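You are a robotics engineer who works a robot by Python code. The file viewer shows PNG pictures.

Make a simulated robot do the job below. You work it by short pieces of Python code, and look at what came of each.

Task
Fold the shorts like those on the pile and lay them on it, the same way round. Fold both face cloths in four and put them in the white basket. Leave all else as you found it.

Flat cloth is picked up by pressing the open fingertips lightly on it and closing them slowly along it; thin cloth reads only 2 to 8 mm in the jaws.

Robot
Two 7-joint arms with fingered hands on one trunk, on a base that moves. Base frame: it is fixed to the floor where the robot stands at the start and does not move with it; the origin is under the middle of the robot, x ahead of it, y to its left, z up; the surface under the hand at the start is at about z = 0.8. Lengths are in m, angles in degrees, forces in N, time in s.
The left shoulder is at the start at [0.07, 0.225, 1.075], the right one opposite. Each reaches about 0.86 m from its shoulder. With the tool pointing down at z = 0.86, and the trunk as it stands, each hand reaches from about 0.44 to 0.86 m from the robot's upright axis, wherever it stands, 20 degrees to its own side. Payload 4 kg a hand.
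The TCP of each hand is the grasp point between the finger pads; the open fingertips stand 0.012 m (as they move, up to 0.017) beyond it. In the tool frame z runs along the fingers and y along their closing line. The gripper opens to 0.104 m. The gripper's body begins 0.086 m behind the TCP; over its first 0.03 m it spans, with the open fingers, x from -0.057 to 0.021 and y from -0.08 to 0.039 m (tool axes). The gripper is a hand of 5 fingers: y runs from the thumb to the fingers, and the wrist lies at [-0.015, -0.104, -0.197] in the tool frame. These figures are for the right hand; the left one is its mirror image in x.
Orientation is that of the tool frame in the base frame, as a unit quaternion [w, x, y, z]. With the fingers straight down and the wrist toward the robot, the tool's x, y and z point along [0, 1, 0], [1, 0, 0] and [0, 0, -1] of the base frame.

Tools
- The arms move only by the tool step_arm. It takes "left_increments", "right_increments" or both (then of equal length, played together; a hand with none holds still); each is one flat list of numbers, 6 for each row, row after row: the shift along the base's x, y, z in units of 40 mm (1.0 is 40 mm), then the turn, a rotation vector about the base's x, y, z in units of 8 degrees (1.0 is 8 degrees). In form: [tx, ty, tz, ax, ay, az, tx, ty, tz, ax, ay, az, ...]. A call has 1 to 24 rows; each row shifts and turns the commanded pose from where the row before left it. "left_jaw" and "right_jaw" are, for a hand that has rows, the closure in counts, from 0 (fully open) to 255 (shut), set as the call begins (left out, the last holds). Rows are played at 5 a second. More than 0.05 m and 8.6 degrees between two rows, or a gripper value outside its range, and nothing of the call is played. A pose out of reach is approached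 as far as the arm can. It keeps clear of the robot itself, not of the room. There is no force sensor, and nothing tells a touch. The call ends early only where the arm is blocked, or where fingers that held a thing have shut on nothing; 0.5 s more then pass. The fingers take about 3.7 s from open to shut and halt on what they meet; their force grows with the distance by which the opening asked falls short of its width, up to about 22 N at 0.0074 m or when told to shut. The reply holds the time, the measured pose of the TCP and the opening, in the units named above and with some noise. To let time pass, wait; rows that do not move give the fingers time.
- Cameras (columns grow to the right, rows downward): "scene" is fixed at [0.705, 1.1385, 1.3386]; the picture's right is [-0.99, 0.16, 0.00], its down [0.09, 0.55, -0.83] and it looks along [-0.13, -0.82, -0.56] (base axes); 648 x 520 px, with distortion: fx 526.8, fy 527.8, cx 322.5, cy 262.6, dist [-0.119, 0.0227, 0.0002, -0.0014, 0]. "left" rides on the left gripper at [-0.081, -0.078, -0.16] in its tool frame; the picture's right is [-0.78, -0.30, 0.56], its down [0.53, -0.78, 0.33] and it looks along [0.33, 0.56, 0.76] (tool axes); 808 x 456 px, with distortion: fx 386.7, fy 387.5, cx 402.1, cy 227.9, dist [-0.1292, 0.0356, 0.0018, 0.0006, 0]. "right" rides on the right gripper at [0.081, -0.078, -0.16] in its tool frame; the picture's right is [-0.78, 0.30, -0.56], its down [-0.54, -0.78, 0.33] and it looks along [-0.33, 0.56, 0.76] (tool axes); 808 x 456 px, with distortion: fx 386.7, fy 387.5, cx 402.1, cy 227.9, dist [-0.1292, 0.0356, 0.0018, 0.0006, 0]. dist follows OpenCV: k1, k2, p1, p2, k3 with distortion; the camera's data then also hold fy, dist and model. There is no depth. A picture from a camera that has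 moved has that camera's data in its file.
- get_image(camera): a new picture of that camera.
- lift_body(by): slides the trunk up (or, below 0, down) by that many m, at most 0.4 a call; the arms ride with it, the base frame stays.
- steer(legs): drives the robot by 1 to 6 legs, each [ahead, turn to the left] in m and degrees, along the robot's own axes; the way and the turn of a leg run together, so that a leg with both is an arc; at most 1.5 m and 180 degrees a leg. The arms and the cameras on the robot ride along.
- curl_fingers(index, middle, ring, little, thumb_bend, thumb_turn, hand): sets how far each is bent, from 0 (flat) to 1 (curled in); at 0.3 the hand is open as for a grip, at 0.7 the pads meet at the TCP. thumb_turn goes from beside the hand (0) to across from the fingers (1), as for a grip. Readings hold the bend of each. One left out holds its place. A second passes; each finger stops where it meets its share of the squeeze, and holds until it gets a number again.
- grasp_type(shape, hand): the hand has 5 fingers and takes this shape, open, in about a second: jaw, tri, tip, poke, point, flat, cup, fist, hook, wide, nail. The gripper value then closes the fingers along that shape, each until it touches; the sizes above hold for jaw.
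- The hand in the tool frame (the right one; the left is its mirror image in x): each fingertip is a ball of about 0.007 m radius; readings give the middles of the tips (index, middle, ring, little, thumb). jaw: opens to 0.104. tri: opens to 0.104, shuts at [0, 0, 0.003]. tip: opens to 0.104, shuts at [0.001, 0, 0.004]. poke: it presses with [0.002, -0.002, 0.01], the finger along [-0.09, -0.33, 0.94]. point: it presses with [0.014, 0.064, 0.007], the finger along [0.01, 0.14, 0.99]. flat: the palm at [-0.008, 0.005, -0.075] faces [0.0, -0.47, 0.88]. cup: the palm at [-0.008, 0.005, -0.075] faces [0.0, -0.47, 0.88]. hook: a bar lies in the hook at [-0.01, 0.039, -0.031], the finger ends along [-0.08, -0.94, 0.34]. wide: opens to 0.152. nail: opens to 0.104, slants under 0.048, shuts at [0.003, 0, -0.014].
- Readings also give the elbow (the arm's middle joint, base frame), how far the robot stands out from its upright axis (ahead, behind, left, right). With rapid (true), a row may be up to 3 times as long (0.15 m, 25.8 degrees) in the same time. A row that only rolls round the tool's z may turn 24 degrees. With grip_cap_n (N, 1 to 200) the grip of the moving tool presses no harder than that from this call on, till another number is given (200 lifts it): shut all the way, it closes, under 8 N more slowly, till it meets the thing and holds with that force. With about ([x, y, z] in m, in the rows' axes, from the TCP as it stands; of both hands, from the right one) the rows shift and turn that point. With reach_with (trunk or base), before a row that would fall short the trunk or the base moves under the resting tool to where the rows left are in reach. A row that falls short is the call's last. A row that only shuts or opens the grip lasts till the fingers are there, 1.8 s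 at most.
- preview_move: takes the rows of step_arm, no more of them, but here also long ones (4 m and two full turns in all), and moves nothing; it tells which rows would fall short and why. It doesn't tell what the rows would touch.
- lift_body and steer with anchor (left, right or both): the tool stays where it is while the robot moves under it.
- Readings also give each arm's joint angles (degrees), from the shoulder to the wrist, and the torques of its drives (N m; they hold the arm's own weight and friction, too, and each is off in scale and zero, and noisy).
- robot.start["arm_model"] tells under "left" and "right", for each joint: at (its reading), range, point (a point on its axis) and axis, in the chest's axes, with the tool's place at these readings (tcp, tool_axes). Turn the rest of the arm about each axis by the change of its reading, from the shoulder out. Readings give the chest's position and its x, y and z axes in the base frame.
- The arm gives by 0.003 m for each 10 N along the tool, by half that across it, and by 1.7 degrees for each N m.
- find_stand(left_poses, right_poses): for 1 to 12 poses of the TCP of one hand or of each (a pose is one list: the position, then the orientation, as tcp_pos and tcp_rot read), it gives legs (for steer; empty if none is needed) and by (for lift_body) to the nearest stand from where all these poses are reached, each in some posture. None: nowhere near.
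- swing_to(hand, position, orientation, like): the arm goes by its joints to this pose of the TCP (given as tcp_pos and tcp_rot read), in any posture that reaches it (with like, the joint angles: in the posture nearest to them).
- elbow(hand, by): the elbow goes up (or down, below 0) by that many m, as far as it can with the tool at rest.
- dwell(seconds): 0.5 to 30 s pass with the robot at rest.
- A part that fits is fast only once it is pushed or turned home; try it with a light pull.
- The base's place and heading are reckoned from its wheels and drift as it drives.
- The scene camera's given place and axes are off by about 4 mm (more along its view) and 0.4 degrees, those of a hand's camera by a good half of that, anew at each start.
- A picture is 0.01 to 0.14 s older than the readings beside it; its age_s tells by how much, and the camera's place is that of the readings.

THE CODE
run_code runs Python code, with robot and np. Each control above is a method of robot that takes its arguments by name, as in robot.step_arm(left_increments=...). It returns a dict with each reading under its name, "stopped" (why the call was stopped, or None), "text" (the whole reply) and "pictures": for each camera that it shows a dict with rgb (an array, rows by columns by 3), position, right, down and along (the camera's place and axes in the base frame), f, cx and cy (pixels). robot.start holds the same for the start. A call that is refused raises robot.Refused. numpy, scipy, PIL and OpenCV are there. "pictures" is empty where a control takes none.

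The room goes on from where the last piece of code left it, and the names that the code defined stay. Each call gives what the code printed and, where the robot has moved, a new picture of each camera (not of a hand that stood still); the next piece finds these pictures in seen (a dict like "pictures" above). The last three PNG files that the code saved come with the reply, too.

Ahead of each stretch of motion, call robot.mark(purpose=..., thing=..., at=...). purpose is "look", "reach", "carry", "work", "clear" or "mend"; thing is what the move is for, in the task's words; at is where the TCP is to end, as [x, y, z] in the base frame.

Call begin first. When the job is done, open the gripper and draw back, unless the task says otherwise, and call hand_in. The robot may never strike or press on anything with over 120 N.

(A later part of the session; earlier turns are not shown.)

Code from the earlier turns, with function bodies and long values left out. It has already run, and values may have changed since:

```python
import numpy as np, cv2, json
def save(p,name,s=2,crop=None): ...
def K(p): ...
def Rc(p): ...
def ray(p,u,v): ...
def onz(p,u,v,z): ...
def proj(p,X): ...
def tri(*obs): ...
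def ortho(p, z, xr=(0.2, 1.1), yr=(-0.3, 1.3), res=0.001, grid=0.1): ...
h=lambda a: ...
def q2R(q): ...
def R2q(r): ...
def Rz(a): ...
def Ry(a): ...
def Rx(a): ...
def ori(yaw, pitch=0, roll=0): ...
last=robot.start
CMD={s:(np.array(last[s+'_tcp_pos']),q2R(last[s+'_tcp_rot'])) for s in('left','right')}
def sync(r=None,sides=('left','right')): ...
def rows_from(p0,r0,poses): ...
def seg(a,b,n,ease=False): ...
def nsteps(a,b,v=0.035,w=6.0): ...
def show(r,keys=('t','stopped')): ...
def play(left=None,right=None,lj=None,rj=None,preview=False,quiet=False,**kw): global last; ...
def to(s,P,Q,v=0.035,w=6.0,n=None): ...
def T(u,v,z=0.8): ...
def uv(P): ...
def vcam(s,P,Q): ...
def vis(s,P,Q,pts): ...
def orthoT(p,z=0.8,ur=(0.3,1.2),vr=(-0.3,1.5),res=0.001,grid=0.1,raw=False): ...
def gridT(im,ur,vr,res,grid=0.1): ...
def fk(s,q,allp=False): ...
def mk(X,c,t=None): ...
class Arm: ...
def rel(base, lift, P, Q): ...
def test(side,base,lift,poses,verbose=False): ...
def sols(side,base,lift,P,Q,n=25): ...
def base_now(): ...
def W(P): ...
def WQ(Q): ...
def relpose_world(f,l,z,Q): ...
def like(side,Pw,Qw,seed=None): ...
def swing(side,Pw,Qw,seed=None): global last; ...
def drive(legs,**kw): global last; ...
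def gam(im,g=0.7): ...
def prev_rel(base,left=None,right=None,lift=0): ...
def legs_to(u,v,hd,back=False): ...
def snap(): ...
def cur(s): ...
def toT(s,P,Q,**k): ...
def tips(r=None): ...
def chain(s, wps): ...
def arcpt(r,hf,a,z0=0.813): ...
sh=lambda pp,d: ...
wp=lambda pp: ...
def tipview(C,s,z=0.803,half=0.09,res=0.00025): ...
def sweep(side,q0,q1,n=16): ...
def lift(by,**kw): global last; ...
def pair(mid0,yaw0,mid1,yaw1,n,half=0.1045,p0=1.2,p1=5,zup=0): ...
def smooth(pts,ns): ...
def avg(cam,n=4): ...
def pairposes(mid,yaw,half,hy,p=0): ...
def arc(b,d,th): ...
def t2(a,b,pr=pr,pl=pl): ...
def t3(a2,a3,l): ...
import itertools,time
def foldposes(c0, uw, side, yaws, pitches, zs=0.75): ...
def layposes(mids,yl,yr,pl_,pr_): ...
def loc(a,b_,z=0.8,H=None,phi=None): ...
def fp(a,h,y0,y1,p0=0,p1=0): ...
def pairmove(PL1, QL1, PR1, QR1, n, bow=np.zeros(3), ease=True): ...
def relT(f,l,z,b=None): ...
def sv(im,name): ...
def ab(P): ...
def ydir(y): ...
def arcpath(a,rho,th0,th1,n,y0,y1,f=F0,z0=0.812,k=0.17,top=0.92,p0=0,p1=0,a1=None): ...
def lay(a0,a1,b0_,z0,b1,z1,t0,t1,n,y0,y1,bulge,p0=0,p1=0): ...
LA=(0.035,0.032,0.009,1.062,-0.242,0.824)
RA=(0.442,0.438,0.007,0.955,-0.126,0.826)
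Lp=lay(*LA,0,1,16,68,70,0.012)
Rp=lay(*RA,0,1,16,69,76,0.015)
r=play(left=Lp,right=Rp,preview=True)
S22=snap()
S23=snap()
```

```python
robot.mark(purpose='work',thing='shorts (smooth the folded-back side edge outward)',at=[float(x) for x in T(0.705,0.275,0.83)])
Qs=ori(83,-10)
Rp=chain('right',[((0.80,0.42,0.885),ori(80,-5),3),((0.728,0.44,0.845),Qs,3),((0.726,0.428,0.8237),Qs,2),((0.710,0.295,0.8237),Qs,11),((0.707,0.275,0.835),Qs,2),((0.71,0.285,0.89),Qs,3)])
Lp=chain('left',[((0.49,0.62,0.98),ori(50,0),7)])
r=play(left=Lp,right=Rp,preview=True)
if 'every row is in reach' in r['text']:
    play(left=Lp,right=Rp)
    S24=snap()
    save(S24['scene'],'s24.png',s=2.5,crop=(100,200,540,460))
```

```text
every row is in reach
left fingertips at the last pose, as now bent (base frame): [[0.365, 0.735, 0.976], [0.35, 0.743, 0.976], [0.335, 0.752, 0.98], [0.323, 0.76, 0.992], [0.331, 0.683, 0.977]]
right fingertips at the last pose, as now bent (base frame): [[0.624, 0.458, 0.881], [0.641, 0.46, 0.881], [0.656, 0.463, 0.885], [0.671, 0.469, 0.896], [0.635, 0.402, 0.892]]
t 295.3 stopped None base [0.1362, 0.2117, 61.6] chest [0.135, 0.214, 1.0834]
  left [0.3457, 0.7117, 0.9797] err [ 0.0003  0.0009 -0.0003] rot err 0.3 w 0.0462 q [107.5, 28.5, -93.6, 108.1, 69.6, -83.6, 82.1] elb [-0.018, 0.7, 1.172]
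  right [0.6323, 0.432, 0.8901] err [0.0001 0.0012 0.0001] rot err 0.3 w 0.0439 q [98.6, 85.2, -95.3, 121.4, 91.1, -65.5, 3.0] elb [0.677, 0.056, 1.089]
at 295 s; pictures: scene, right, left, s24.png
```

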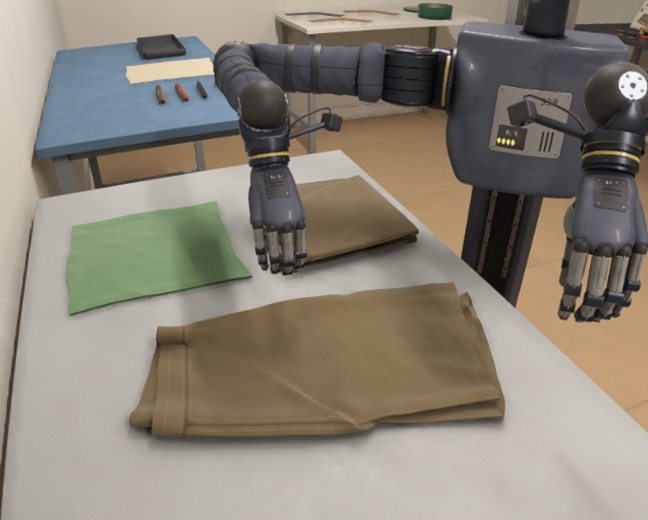

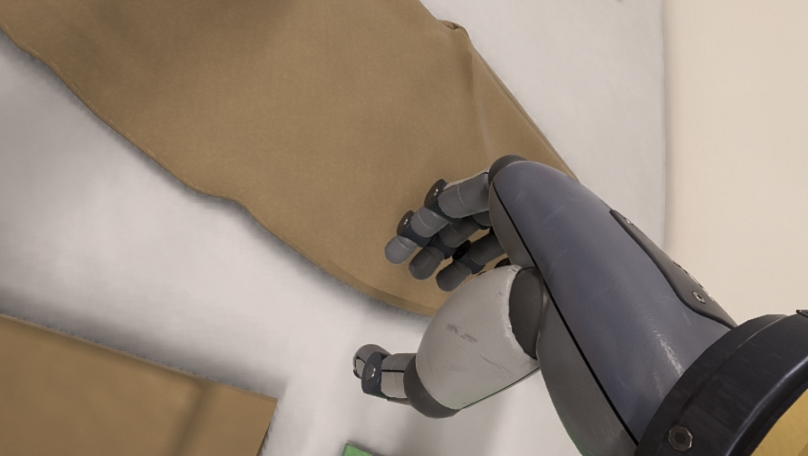

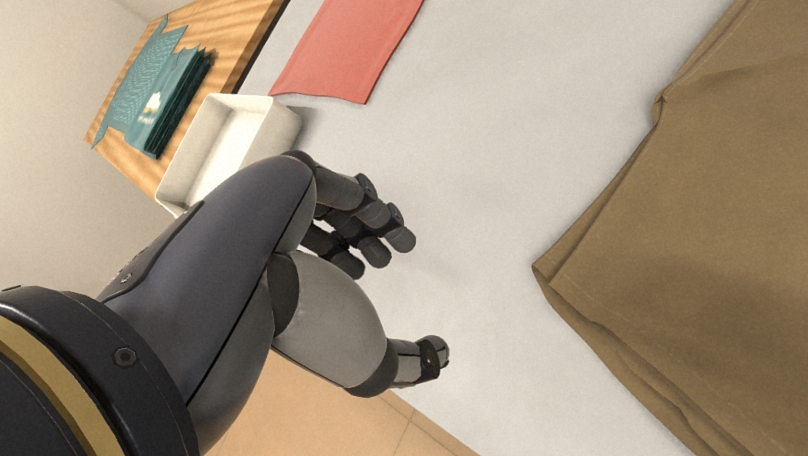

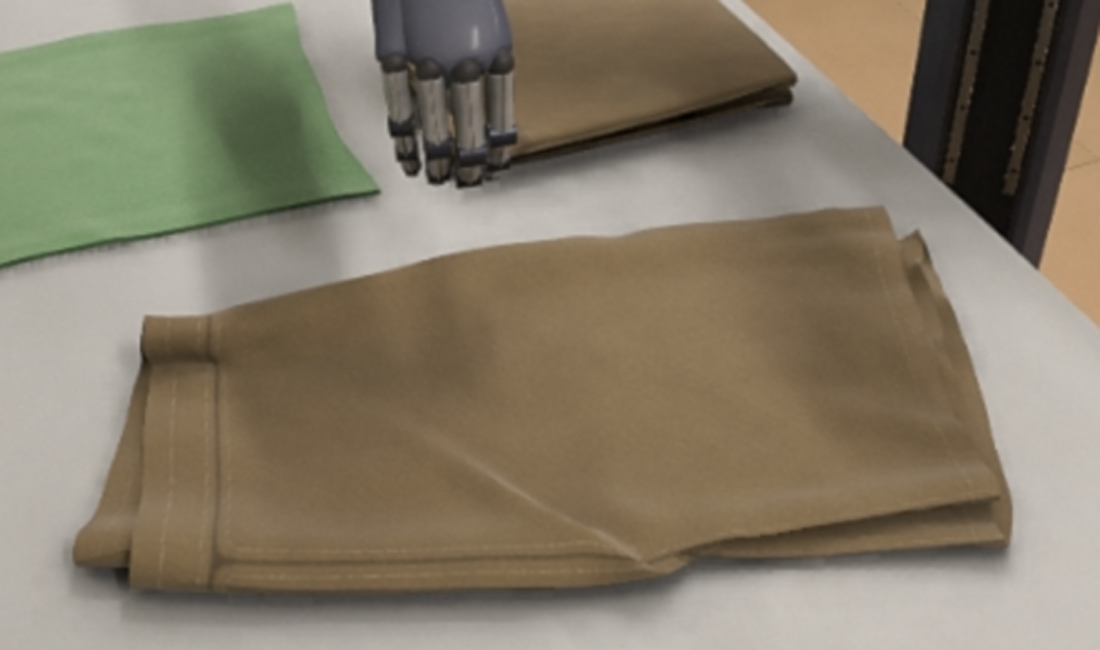

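```python
sv(orthoT(S24['scene'],z=0.808,ur=(0.35,1.1),vr=(0.15,0.75),res=0.0007,grid=0.05),'o22.png')
sv(orthoT(S24['left'],z=0.808,ur=(0.38,0.95),vr=(0.3,0.75),res=0.0006,grid=0.05),'oL.png')
sv(orthoT(S24['right'],z=0.808,ur=(0.4,0.95),vr=(0.15,0.65),res=0.0006,grid=0.05),'oR.png')
```

```text
at 295 s; pictures: o22.png, oL.png, oR.png
```

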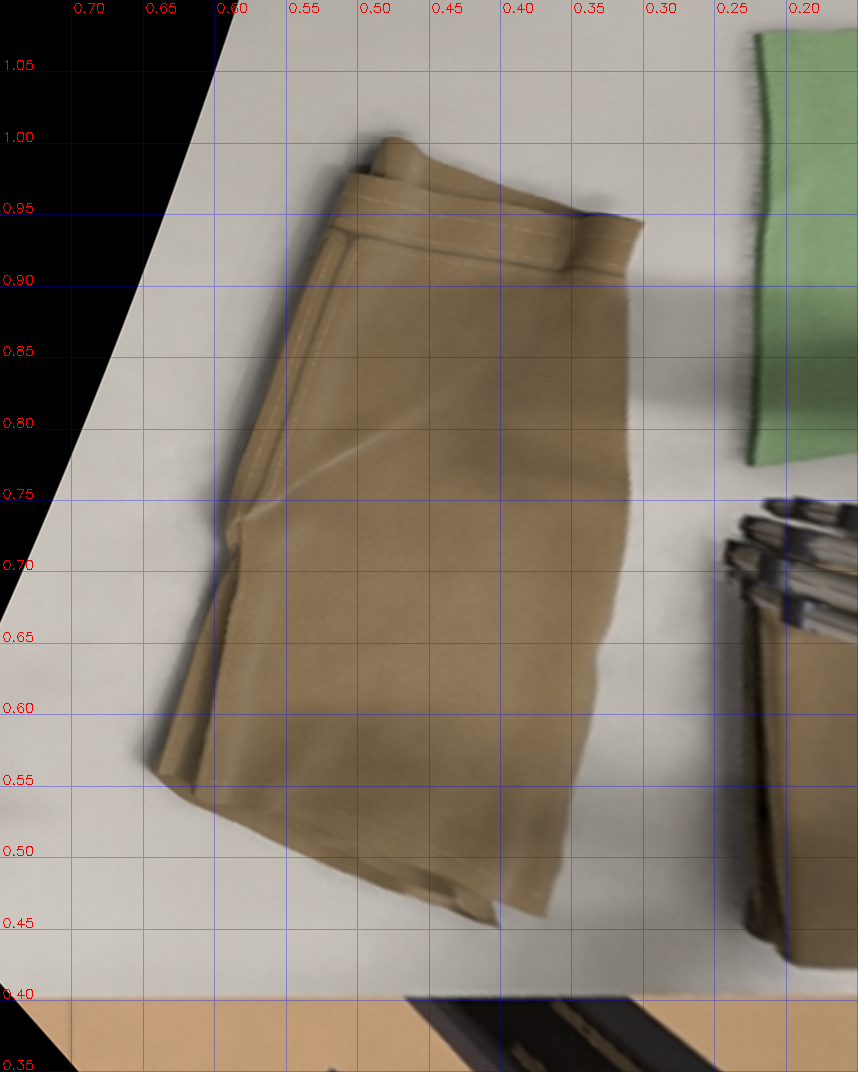

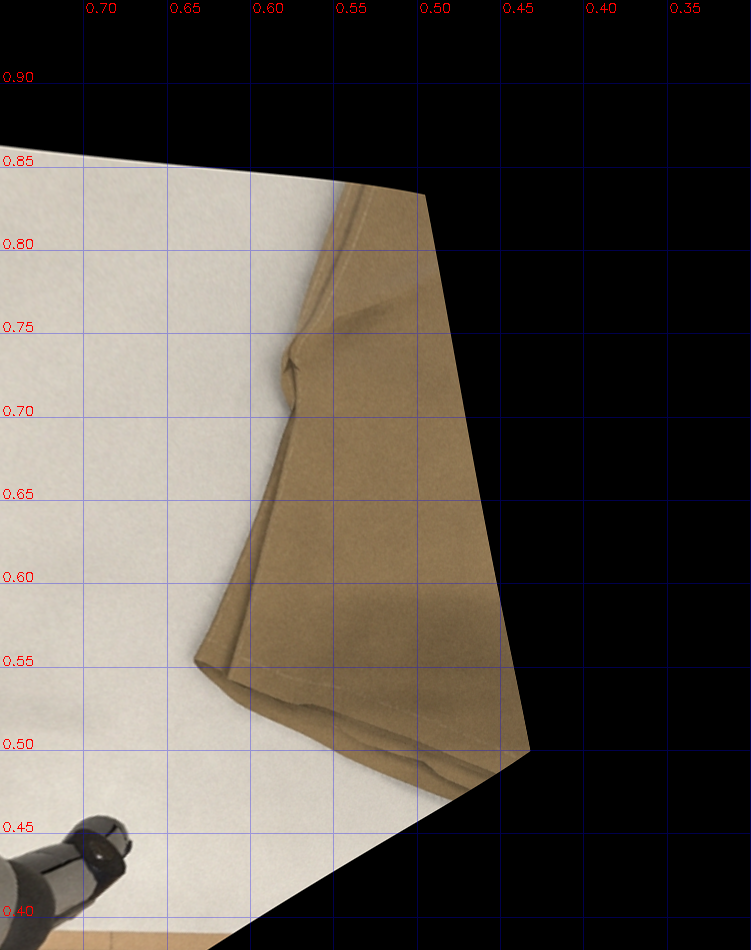

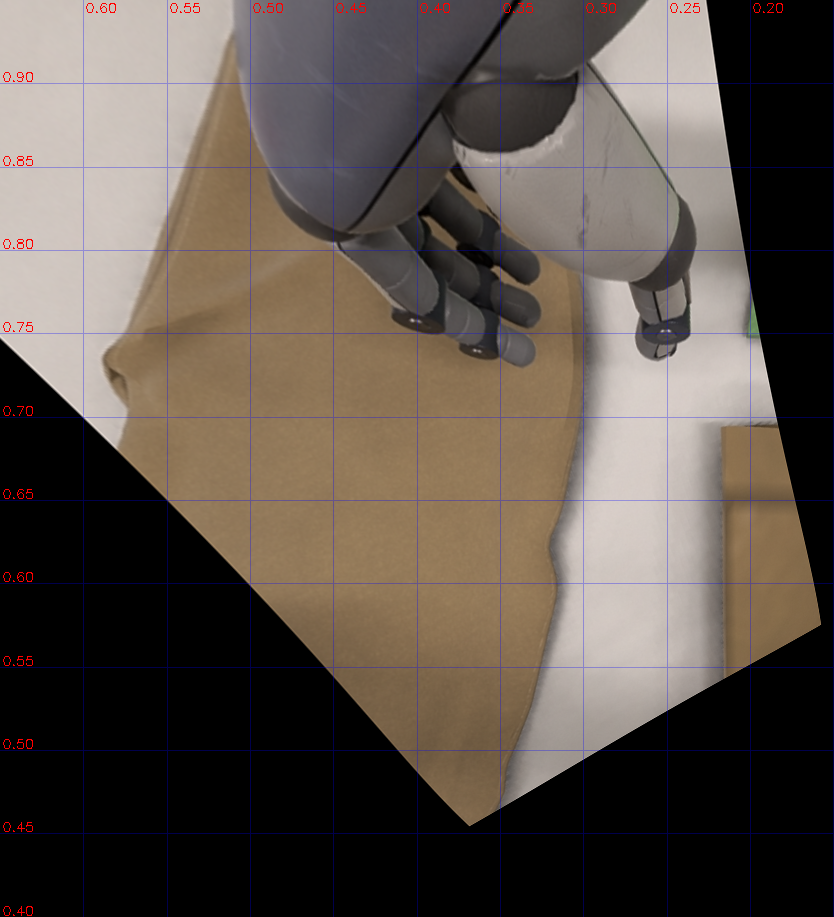

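```python
cpL=[(loc(0.2,-0.028,0.815),ori(-21,0,-5)),(loc(0.2,-0.028,1.11),ori(-15,5,-5))];cpR=[(loc(0.2,-0.228,0.815),ori(-21,0,5)),(loc(0.2,-0.228,1.11),ori(-15,5,5))]
pth=[(0.745,1.12,10),(0.80,1.075,14),(0.745,1.01,14),(0.645,0.965,15),(0.55,0.905,17),(0.465,0.855,20)]
plL=[((u,0.188,z),ori(0,p,-5)) for u,z,p in pth];plR=[((u,-0.012,z),ori(0,p,5)) for u,z,p in pth]
res=[];t0=time.time()
for lf in (0.05,0.14):
  for u,v,hd in itertools.product([0.0,0.05,0.1],[0.14,0.2,0.26,0.32],[-10,0,10]):
    res.append((float(test('left',(u,v,hd),lf,cpL)),float(test('right',(u,v,hd),lf,cpR)),float(test('left',(u,v,hd),lf,plL)),float(test('right',(u,v,hd),lf,plR)),(u,v,hd,lf)))
res.sort(key=lambda x:-min(x[:4]))
for r in res[:14]:print(r)
print(time.time()-t0)
```

```text
(47.4, 13.6, 16.1, 19.2, (0.05, 0.32, -10, 0.14))
(48.9, 17.0, 20.8, 10.4, (0.05, 0.26, 0, 0.14))
(46.7, 26.4, 14.6, 9.5, (0.1, 0.32, 0, 0.14))
(38.6, 18.3, 8.5, 12.8, (0.1, 0.32, -10, 0.14))
(48.1, 27.2, 7.9, 14.8, (0.05, 0.32, 0, 0.14))
(42.2, 7.6, 9.7, 8.7, (0.1, 0.26, -10, 0.14))
(38.2, 10.9, 5.9, 17.2, (0.0, 0.26, 0, 0.14))
(48.6, 5.7, 18.5, 20.3, (0.0, 0.32, -10, 0.14))
(48.3, 20.5, 15.2, 4.8, (0.1, 0.26, 0, 0.14))
(48.5, 4.4, 22.0, 8.3, (0.05, 0.2, 0, 0.14))
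(41.1, 27.3, 4.2, 4.2, (0.05, 0.32, 0, 0.05))
(36.0, 20.1, 12.8, 4.1, (0.05, 0.2, 10, 0.14))
(16.9, 6.8, 21.3, 3.9, (0.05, 0.14, 10, 0.14))
(38.7, 16.3, 2.6, 9.2, (0.05, 0.32, -10, 0.05))
9.698599576950073
at 295 s; pictures: none, as the robot has not moved
```

```python
for lf in (0.14,0.2):
    b=(0.045,0.28,-3)
    print(lf,test('left',b,lf,cpL),test('right',b,lf,cpR),test('left',b,lf,plL),test('right',b,lf,plR))
test('left',b,0.16,cpL+plL,verbose=True);test('right',b,0.16,cpR+plR,verbose=True)
robot.mark(purpose='reach',thing='shorts (crosswise fold line)',at=[float(x) for x in T(*loc(0.2,-0.228,0.815))])
lift(0.15)
lg=legs_to(0.045,0.28,-3,back=True);print(lg)
drive(lg)
print([np.round(uv(CMD[s][0]),3) for s in ('left','right')])
S25=snap()
sv(orthoT(S25['left'],z=0.808,ur=(0.38,1.15),vr=(-0.15,0.85),res=0.0008),'oL.png')
sv(orthoT(S25['right'],z=0.828,ur=(0.38,1.15),vr=(-0.3,0.7),res=0.0008),'oR.png')
```

```text
0.14 48.7 15.9 21.0 13.5
0.2 53.8 12.3 21.6 22.8
   left [0.72 0.54 0.82] [ 58.  43. -76.  63.  79. -36.  -1.] err 0.000 mg 61 elbow z 1.11
   left [0.72 0.54 1.11] [ 82.  54. -67.  84.  75. -64.  19.] err 0.000 mg 51 elbow z 1.21
   left [0.74 0.19 1.12] [ 91.   4. -81.  65.  47. -74.  68.] err 0.000 mg 27 elbow z 1.25
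   left [0.8  0.19 1.08] [ 85.  -1. -78.  51.  38. -64.  63.] err 0.000 mg 22 elbow z 1.21
   left [0.74 0.19 1.01] [ 76.   5. -78.  69.  27. -70.  73.] err 0.000 mg 28 elbow z 1.16
   left [0.64 0.19 0.96] [ 66.  10. -80.  92.  16. -83.  83.] err 0.000 mg 32 elbow z 1.10
   left [0.55 0.19 0.9 ] [ 44.   9. -76. 104.  -7. -91.  80.] err 0.000 mg 24 elbow z 1.00
   left [0.46 0.19 0.86] [ 11.   4. -64. 109. -39. -83.  65.] err 0.000 mg 27 elbow z 0.91
   right [0.65 0.35 0.82] [ 56.  -8. -80.  56.  17. -76.  90.] err 0.000 mg 15 elbow z 1.06
   right [0.65 0.35 1.11] [ 99.  -1. -90.  78.  57. -87.  93.] err 0.000 mg 22 elbow z 1.29
   right [ 0.74 -0.01  1.12] [ 88.  45. -76.  80.  65. -59.  36.] err 0.000 mg 56 elbow z 1.23
   right [ 0.8  -0.01  1.08] [ 79.  37. -69.  67.  58. -52.  30.] err 0.000 mg 60 elbow z 1.19
   right [ 0.74 -0.01  1.01] [ 67.  46. -65.  83.  48. -50.  40.] err 0.000 mg 61 elbow z 1.15
   right [ 0.64 -0.01  0.96] [ 53.  58. -62. 106.  35. -50.  54.] err 0.000 mg 38 elbow z 1.13
   right [ 0.55 -0.01  0.9 ] [ 31.  68. -57. 121.  13. -46.  71.] err 0.000 mg 23 elbow z 1.12
   right [ 0.46 -0.01  0.86] [  6.  72. -50. 128. -17. -43.  91.] err 0.000 mg 16 elbow z 1.12
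t 297.7 stopped None base [0.1362, 0.2117, 61.6] chest [0.1353, 0.2141, 1.231]
  left [0.3458, 0.712, 1.1289] err [0. 0. 0.] rot err 0.0 w 0.0462 q [107.5, 28.6, -93.3, 108.0, 69.7, -83.8, 81.9] elb [-0.018, 0.7, 1.32]
  right [0.6327, 0.4326, 1.0394] err [0. 0. 0.] rot err 0.0 w 0.0439 q [102.6, 85.0, -99.2, 121.3, 91.4, -65.4, 3.0] elb [0.677, 0.056, 1.238]
[[0, np.float64(-86.71670309217745)], [np.float64(-0.1683107245543195), 0], [0, np.float64(34.516703092177465)]]
t 304.7 stopped None base [-0.0167, 0.2905, 8.3] chest [-0.0153, 0.2881, 1.231]
  left [0.5098, 0.4135, 1.1298] err [0. 0. 0.] rot err 0.0 w 0.0462 q [107.5, 28.4, -93.1, 108.0, 69.6, -84.2, 81.9] elb [0.286, 0.7, 1.32]
  right [0.4551, 0.0175, 1.0398] err [0. 0. 0.] rot err 0.0 w 0.0439 q [102.5, 85.1, -98.9, 121.4, 91.5, -65.6, 3.0] elb [0.179, -0.241, 1.238]
 base T [ 0.0461  0.2873 -4.1   ]
[array([0.587, 0.294, 1.13 ]), array([ 0.448, -0.081,  1.04 ])]
at 305 s; pictures: scene, right, left, oL.png, oR.png
```

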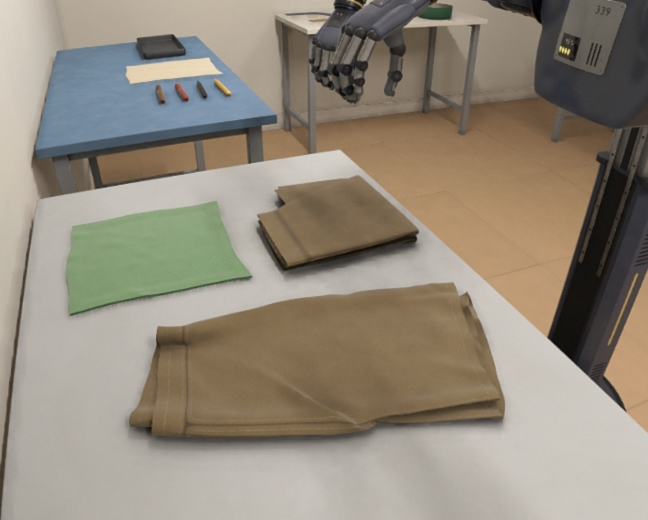

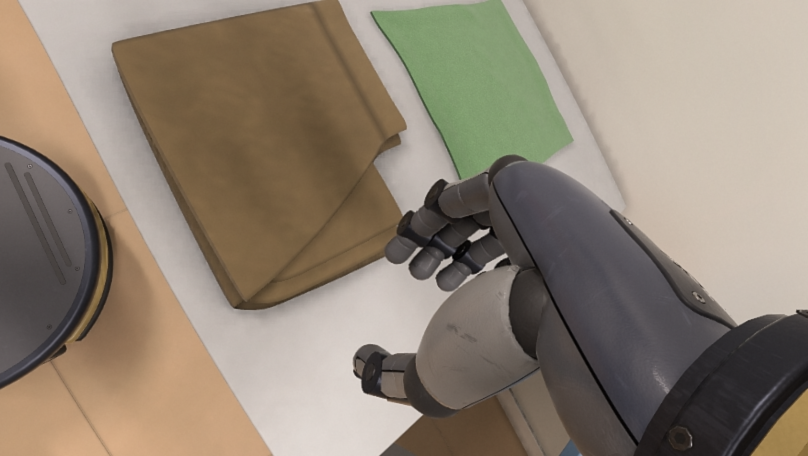

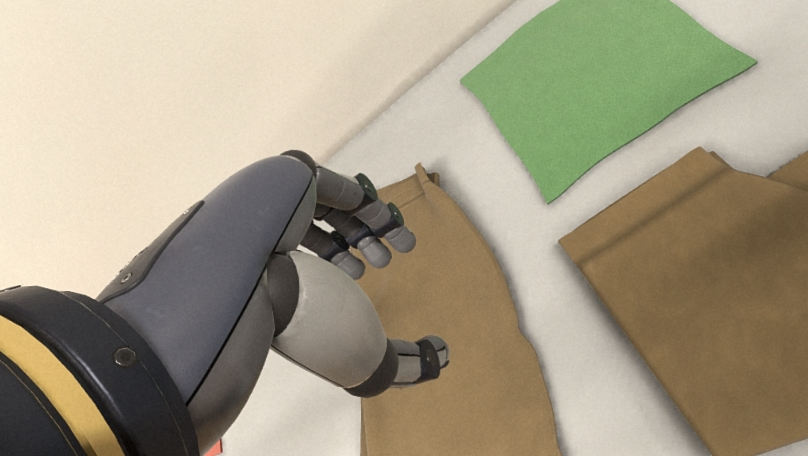

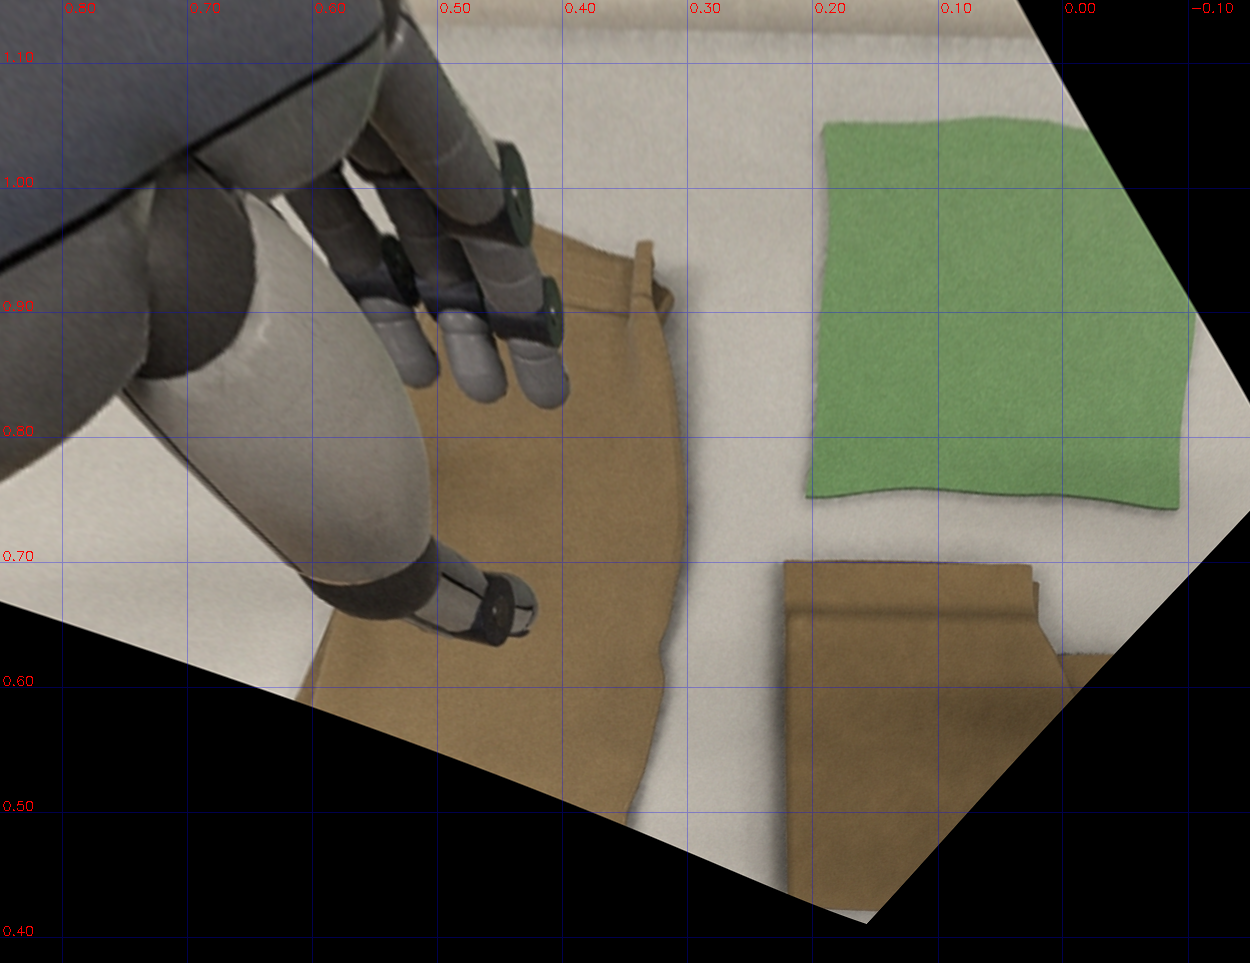

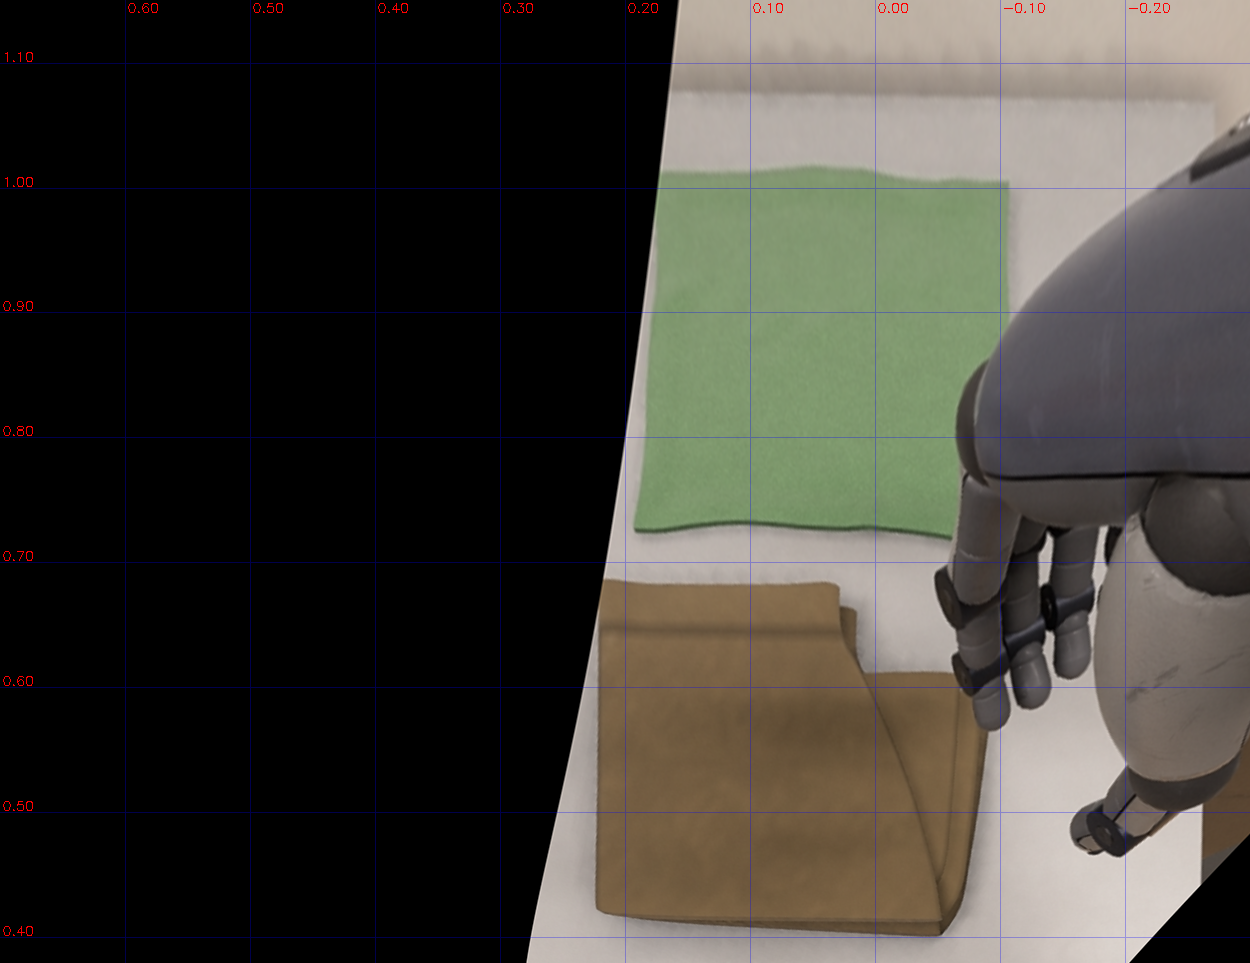

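```python
PL=loc(0.2,-0.024,0.845);PR=loc(0.2,-0.218,0.845);QL=ori(-25,0.7,-4);QR=ori(-13,0.7,4)
Lp=chain('left',[(PL+[-0.01,-0.005,0.08],QL,8),(PL,QL,6)]);Rp=chain('right',[((0.55,0.1,1.0),ori(10,0,2),5),(PR+[-0.01,-0.03,0.06],QR,6),(PR,QR,3)])
r=play(left=Lp,right=Rp,preview=True)
print(min(np.linalg.norm(a[0]-b_[0]) for a,b_ in zip(Lp,Rp)))
if 'every row is in reach' in r['text']:
    play(left=Lp,right=Rp,lj=45,rj=45)
    S26=snap()
    sv(np.hstack([tipview(S26,'left',0.808),tipview(S26,'right',0.808)]),'tv.png')
```

```text
every row is in reach
left fingertips at the last pose, as now bent (base frame): [[0.617, 0.677, 0.842], [0.621, 0.693, 0.841], [0.626, 0.71, 0.843], [0.631, 0.725, 0.854], [0.558, 0.696, 0.842]]
right fingertips at the last pose, as now bent (base frame): [[0.589, 0.503, 0.842], [0.589, 0.486, 0.841], [0.589, 0.47, 0.843], [0.591, 0.454, 0.854], [0.531, 0.498, 0.842]]
0.19400000000000003
t 307.9 stopped None base [-0.0167, 0.2905, 8.3] chest [-0.0152, 0.2899, 1.2306]
  left [0.5896, 0.69, 0.8452] err [0.0002 0.0018 0.0002] rot err 0.2 w 0.0881 q [74.0, 48.5, -98.9, 68.2, 94.3, -29.2, -3.2] elb [0.21, 0.785, 1.163]
  right [0.5606, 0.498, 0.8458] err [-0.0005  0.0018  0.0008] rot err 0.3 w 0.084 q [68.3, -6.8, -94.1, 61.0, 33.3, -71.3, 90.9] elb [0.376, 0.177, 1.109]
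at 308 s; pictures: scene, right, left, tv.png
```

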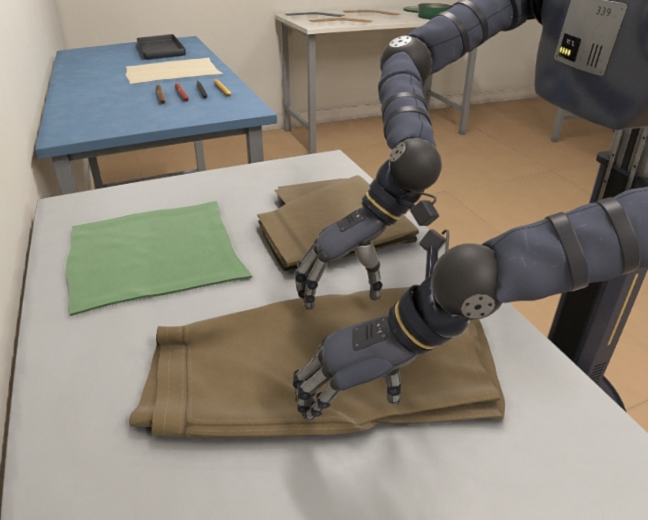

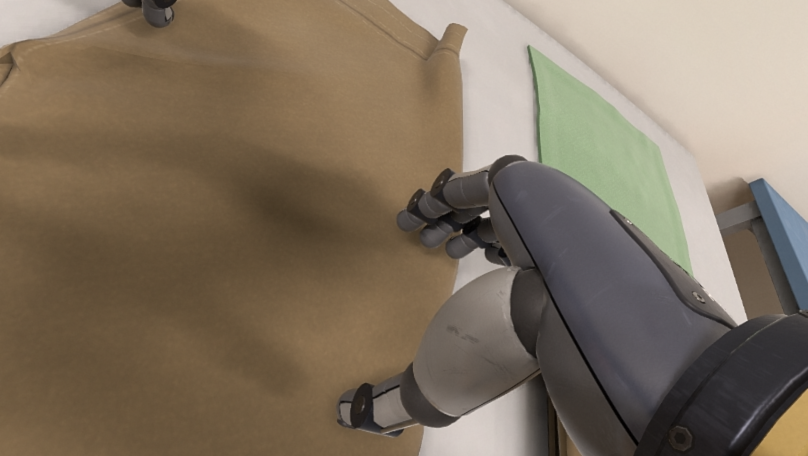

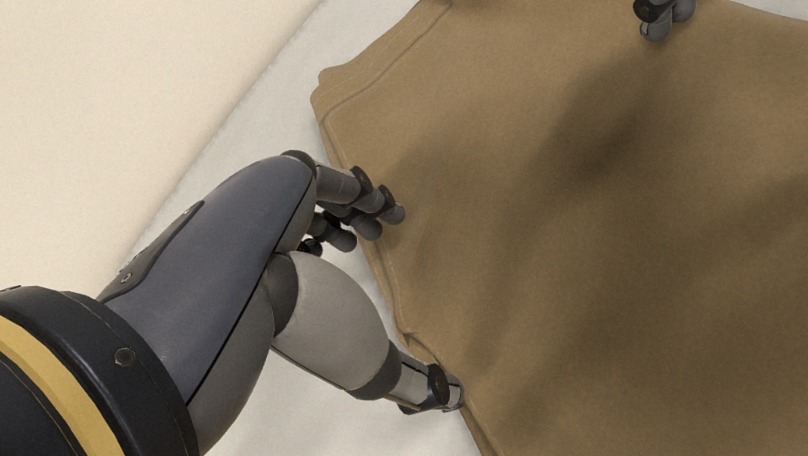

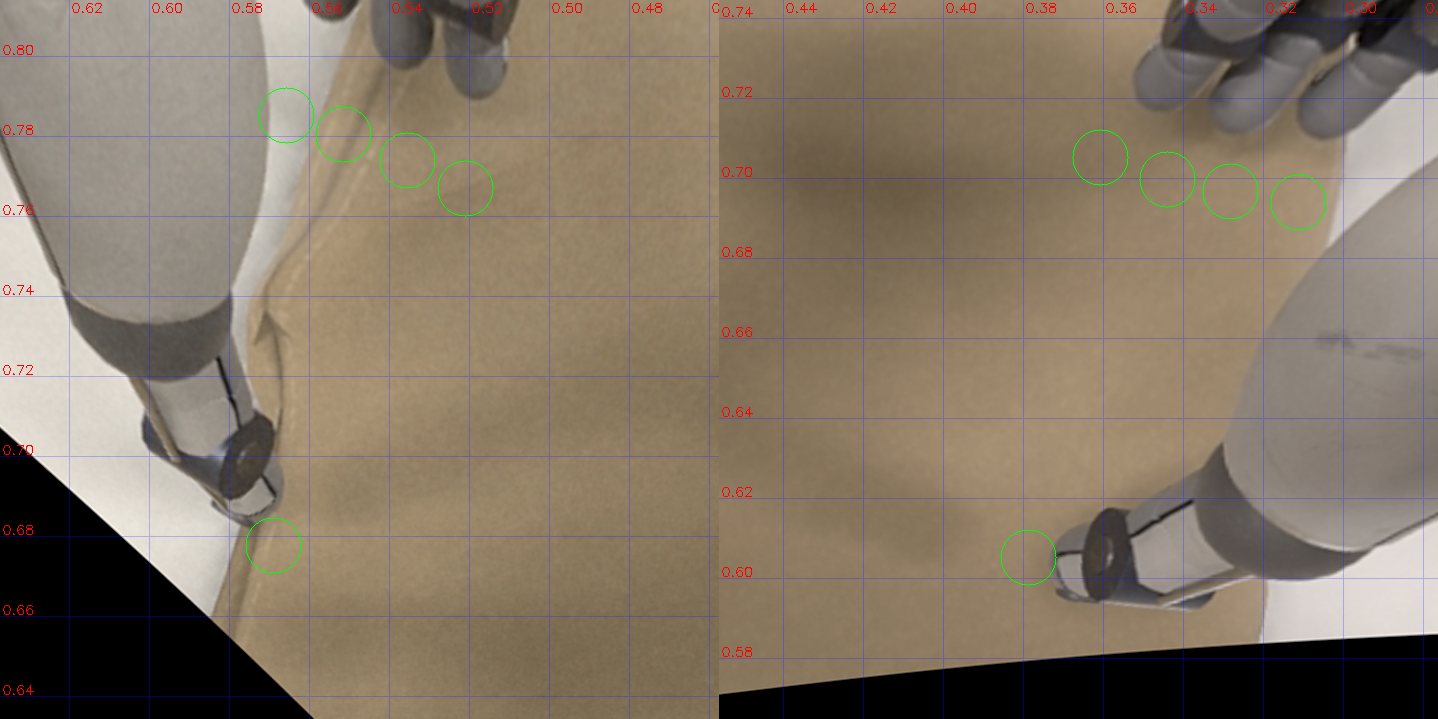

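```python
PL=loc(0.2,-0.032,0.8125);PR=loc(0.2,-0.220,0.8125);QL=ori(-20,0.7,-6);QR=ori(-13,0.7,4)
Lp=chain('left',[(PL+[0,0,0.015],QL,3),(PL,QL,3)]);Rp=chain('right',[(PR+[0,0,0.015],QR,3),(PR,QR,3)])
r=play(left=Lp,right=Rp,preview=True)
if 'every row is in reach' in r['text']:
    play(left=Lp,right=Rp)
    print(last['left_fingertips'],last['right_fingertips'])
    print(last['left_joint torques'],last['right_joint torques'])
```

```text
every row is in reach
left fingertips at the last pose, as now bent (base frame): [[0.637, 0.669, 0.81], [0.639, 0.685, 0.808], [0.641, 0.703, 0.81], [0.641, 0.718, 0.824], [0.537, 0.688, 0.809]]
right fingertips at the last pose, as now bent (base frame): [[0.61, 0.501, 0.81], [0.61, 0.484, 0.808], [0.61, 0.468, 0.811], [0.611, 0.451, 0.826], [0.509, 0.496, 0.809]]
t 309.6 stopped None base [-0.0167, 0.2905, 8.3] chest [-0.0164, 0.2889, 1.231]
  left [0.5886, 0.6816, 0.8149] err [0.0003 0.0013 0.0024] rot err 0.0 w 0.0843 q [71.3, 46.4, -100.6, 66.4, 89.5, -24.8, 6.4] elb [0.216, 0.777, 1.15]
  right [0.5604, 0.4952, 0.8154] err [-0.0004  0.0009  0.0029] rot err 0.1 w 0.084 q [63.3, -7.7, -92.0, 57.0, 27.8, -68.8, 89.6] elb [0.363, 0.181, 1.085]
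[[-0.0055, 0.046, 0.005], [0.0115, 0.0481, 0.0036], [0.0275, 0.0457, 0.0002], [0.0412, 0.0454, -0.0131], [-0.0005, -0.044, 0.003]] [[0.0061, 0.0504, 0.0036], [-0.0115, 0.049, 0.0028], [-0.0273, 0.0507, -0.0002], [-0.0435, 0.0509, -0.0154], [-0.0003, -0.0502, 0.0033]]
[14.66, 2.93, 4.46, 0.43, -0.13, 0.4, 0.03] [11.44, -3.36, 5.78, 3.14, -0.24, -0.01, -0.03]
at 310 s; pictures: scene, right, left
```

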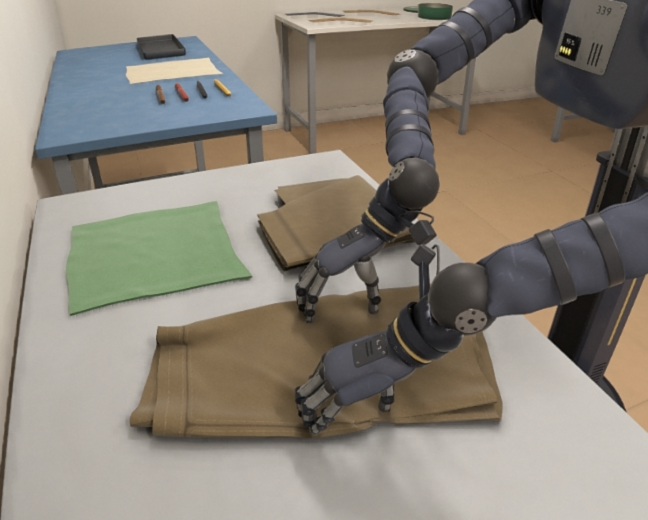

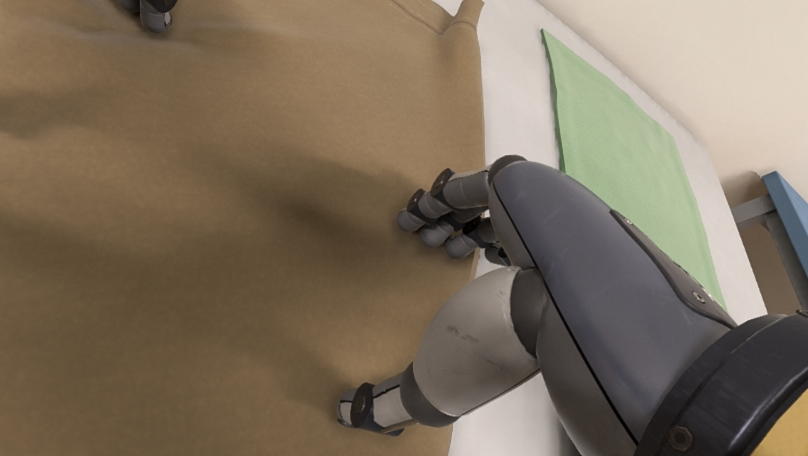

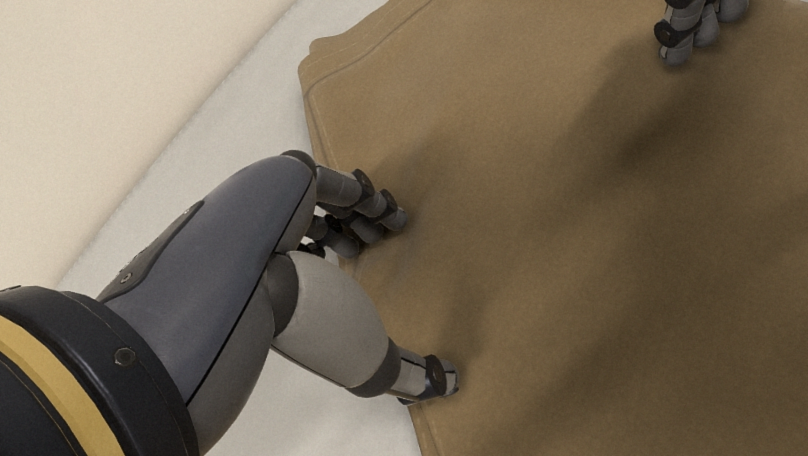

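```python
S27=snap()
robot.mark(purpose='work',thing='shorts (gather the crosswise fold)',at=[float(x) for x in T(*PR)])
play(left=[CMD['left']]*8,right=[CMD['right']]*8,lj=160,rj=160)
print(last['left_fingertips'],last['right_fingertips'])
S28=snap()
a=orthoT(S27['scene'],z=0.808,ur=(0.4,1.05),vr=(0.25,0.7),res=0.0007,grid=0.05);b_=orthoT(S28['scene'],z=0.808,ur=(0.4,1.05),vr=(0.25,0.7),res=0.0007,grid=0.05)
sv(np.hstack([a,b_]),'o.png')
```

```text
t 312.7 stopped None base [-0.0167, 0.2905, 8.3] chest [-0.0159, 0.2891, 1.2309]
  left [0.5887, 0.6814, 0.8145] err [0.0004 0.0011 0.002 ] rot err 0.1 w 0.0231 q [71.4, 46.4, -100.6, 66.5, 89.3, -24.8, 6.6] elb [0.216, 0.777, 1.15]
  right [0.561, 0.4956, 0.816] err [0.0002 0.0013 0.0035] rot err 0.1 w 0.0207 q [63.4, -7.7, -91.9, 57.0, 28.0, -68.7, 89.4] elb [0.363, 0.181, 1.085]
[[-0.0062, 0.0185, 0.0035], [0.0109, 0.0185, 0.0029], [0.0282, 0.0147, 0.0006], [0.0429, 0.0168, -0.0125], [-0.0011, -0.0181, 0.0032]] [[0.0061, 0.0156, 0.0027], [-0.0115, 0.0182, 0.0039], [-0.0267, 0.0131, 0.0009], [-0.0421, 0.0129, -0.0111], [0.0, -0.0184, 0.0036]]
at 313 s; pictures: scene, right, left, o.png
```

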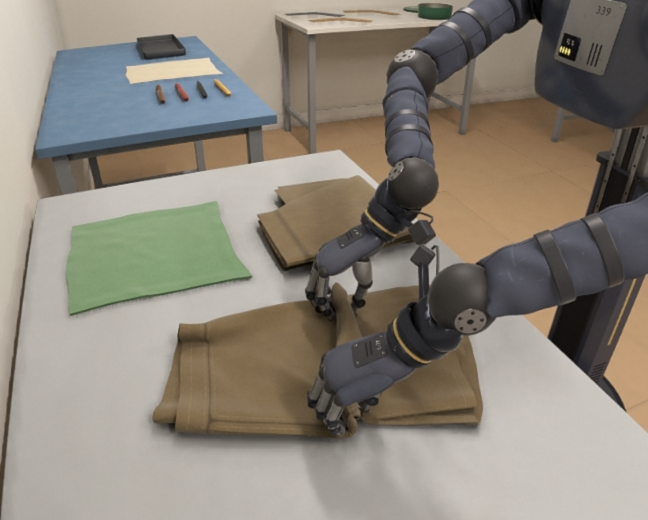

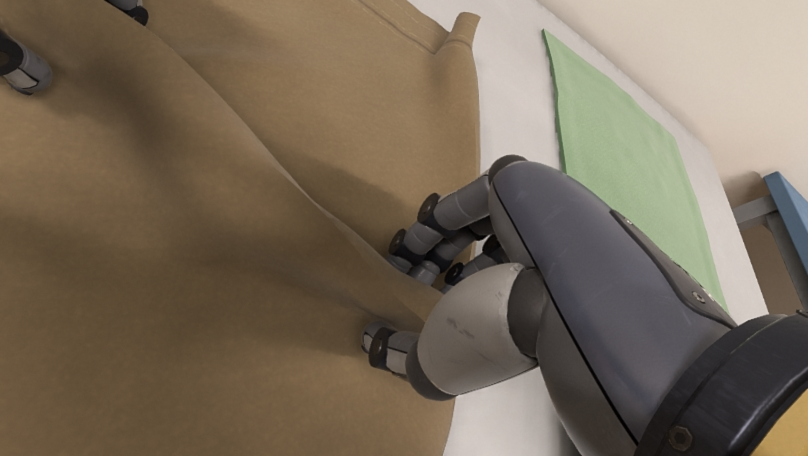

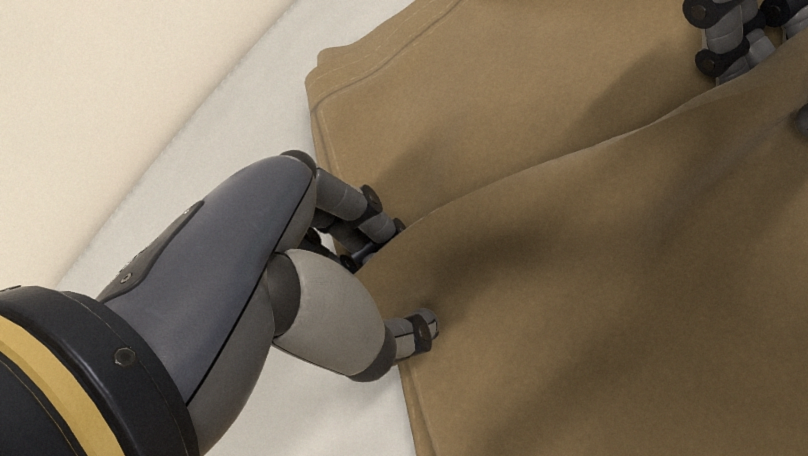

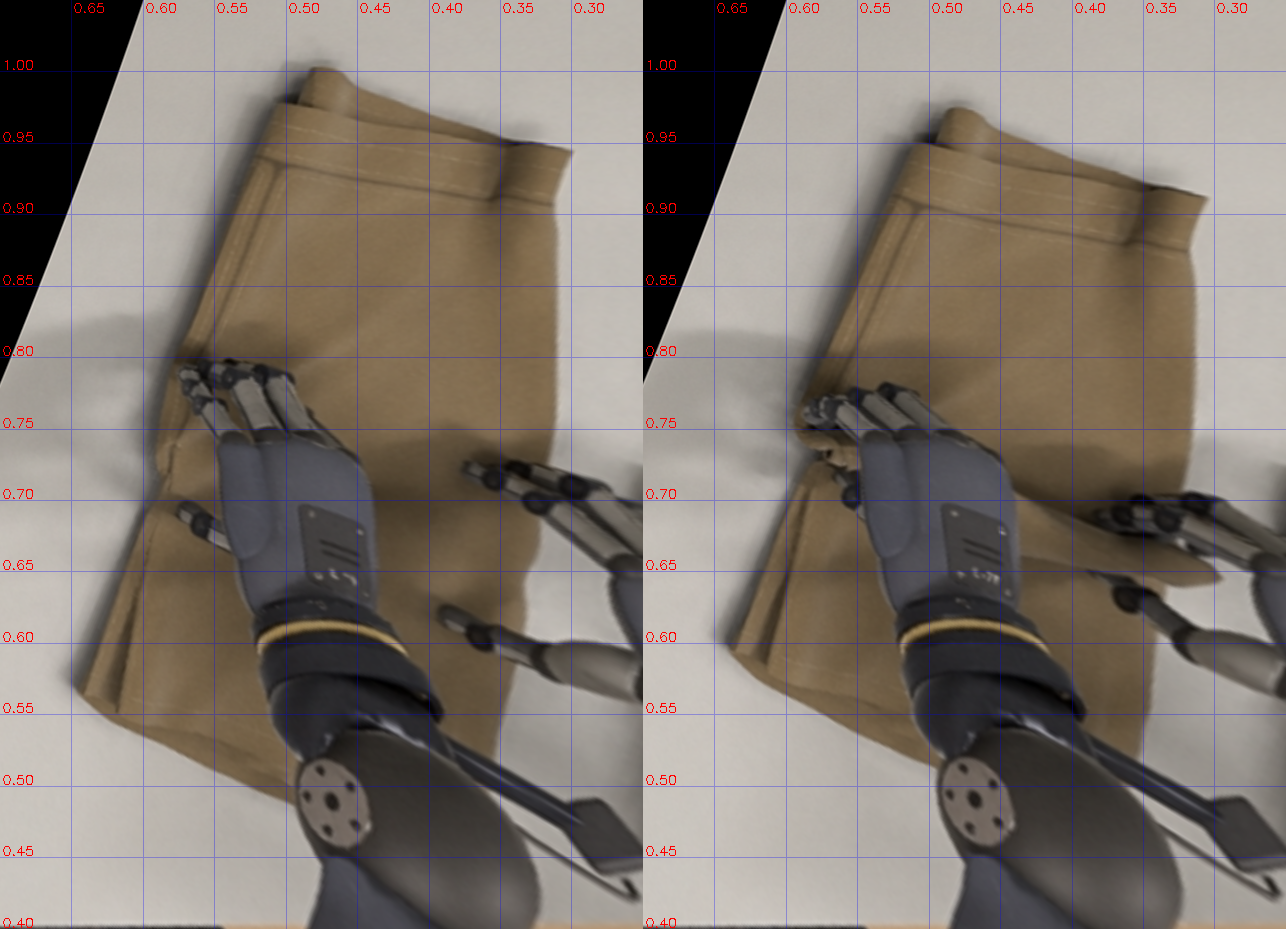

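```python
play(left=[CMD['left']]*7,right=[CMD['right']]*7,lj=255,rj=255)
print(last['left_fingertips'],last['right_fingertips'])
robot.mark(purpose='carry',thing='shorts (onto the pile)',at=[float(x) for x in T(0.45,-0.005,0.855)])
play(left=chain('left',[(PL+[0,0,0.02],QL,3),(PL+[0,0,0.10],QL,5)]),right=chain('right',[(PR+[0,0,0.02],QR,3),(PR+[0,0,0.10],QR,5)]))
print(last['left_fingertips'],last['right_fingertips'])
S29=snap()
save(S29['scene'],'s29.png',s=3,crop=(160,200,520,460))
```

```text
t 314.8 stopped None base [-0.0167, 0.2905, 8.3] chest [-0.0169, 0.2888, 1.231]
  left [0.5885, 0.681, 0.8165] err [0.0002 0.0007 0.004 ] rot err 0.2 w 0.0105 q [71.4, 46.5, -100.6, 66.7, 89.4, -24.8, 6.6] elb [0.216, 0.778, 1.151]
  right [0.5602, 0.496, 0.8172] err [-0.0006  0.0017  0.0047] rot err 0.2 w 0.0051 q [63.4, -7.7, -91.9, 57.2, 27.9, -68.7, 89.5] elb [0.363, 0.181, 1.085]
[[-0.0055, 0.0132, 0.003], [0.0111, 0.0131, 0.0042], [0.0281, 0.0082, 0.0017], [0.0432, 0.0093, -0.0115], [-0.0011, -0.0068, 0.0007]] [[0.0073, 0.0102, 0.0044], [-0.0104, 0.0108, 0.0035], [-0.0275, 0.007, 0.0013], [-0.0434, 0.0063, -0.0118], [0.002, -0.0089, 0.0014]]
t 317.1 stopped None base [-0.0167, 0.2905, 8.3] chest [-0.0149, 0.2899, 1.2308]
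  left [0.5887, 0.6821, 0.9122] err [ 0.0004  0.0018 -0.0003] rot err 0.2 w 0.0095 q [81.9, 52.5, -99.8, 77.2, 86.6, -35.2, 12.9] elb [0.1981, 0.799, 1.197]
  right [0.5611, 0.4959, 0.9126] err [0.0003 0.0016 0.0001] rot err 0.3 w 0.001 q [71.4, -4.5, -86.7, 68.5, 33.9, -79.8, 87.1] elb [0.387, 0.165, 1.128]
[[-0.0069, 0.0114, 0.0033], [0.0106, 0.0121, 0.004], [0.0277, 0.0078, 0.0003], [0.0426, 0.0079, -0.0116], [-0.0021, -0.0078, 0.0005]] [[0.0032, 0.0104, 0.0046], [-0.0121, 0.0066, 0.0023], [-0.0281, 0.003, 0.0009], [-0.043, 0.0031, -0.0122], [0.0018, -0.0088, 0.0033]]
at 317 s; pictures: scene, right, left, s29.png
```

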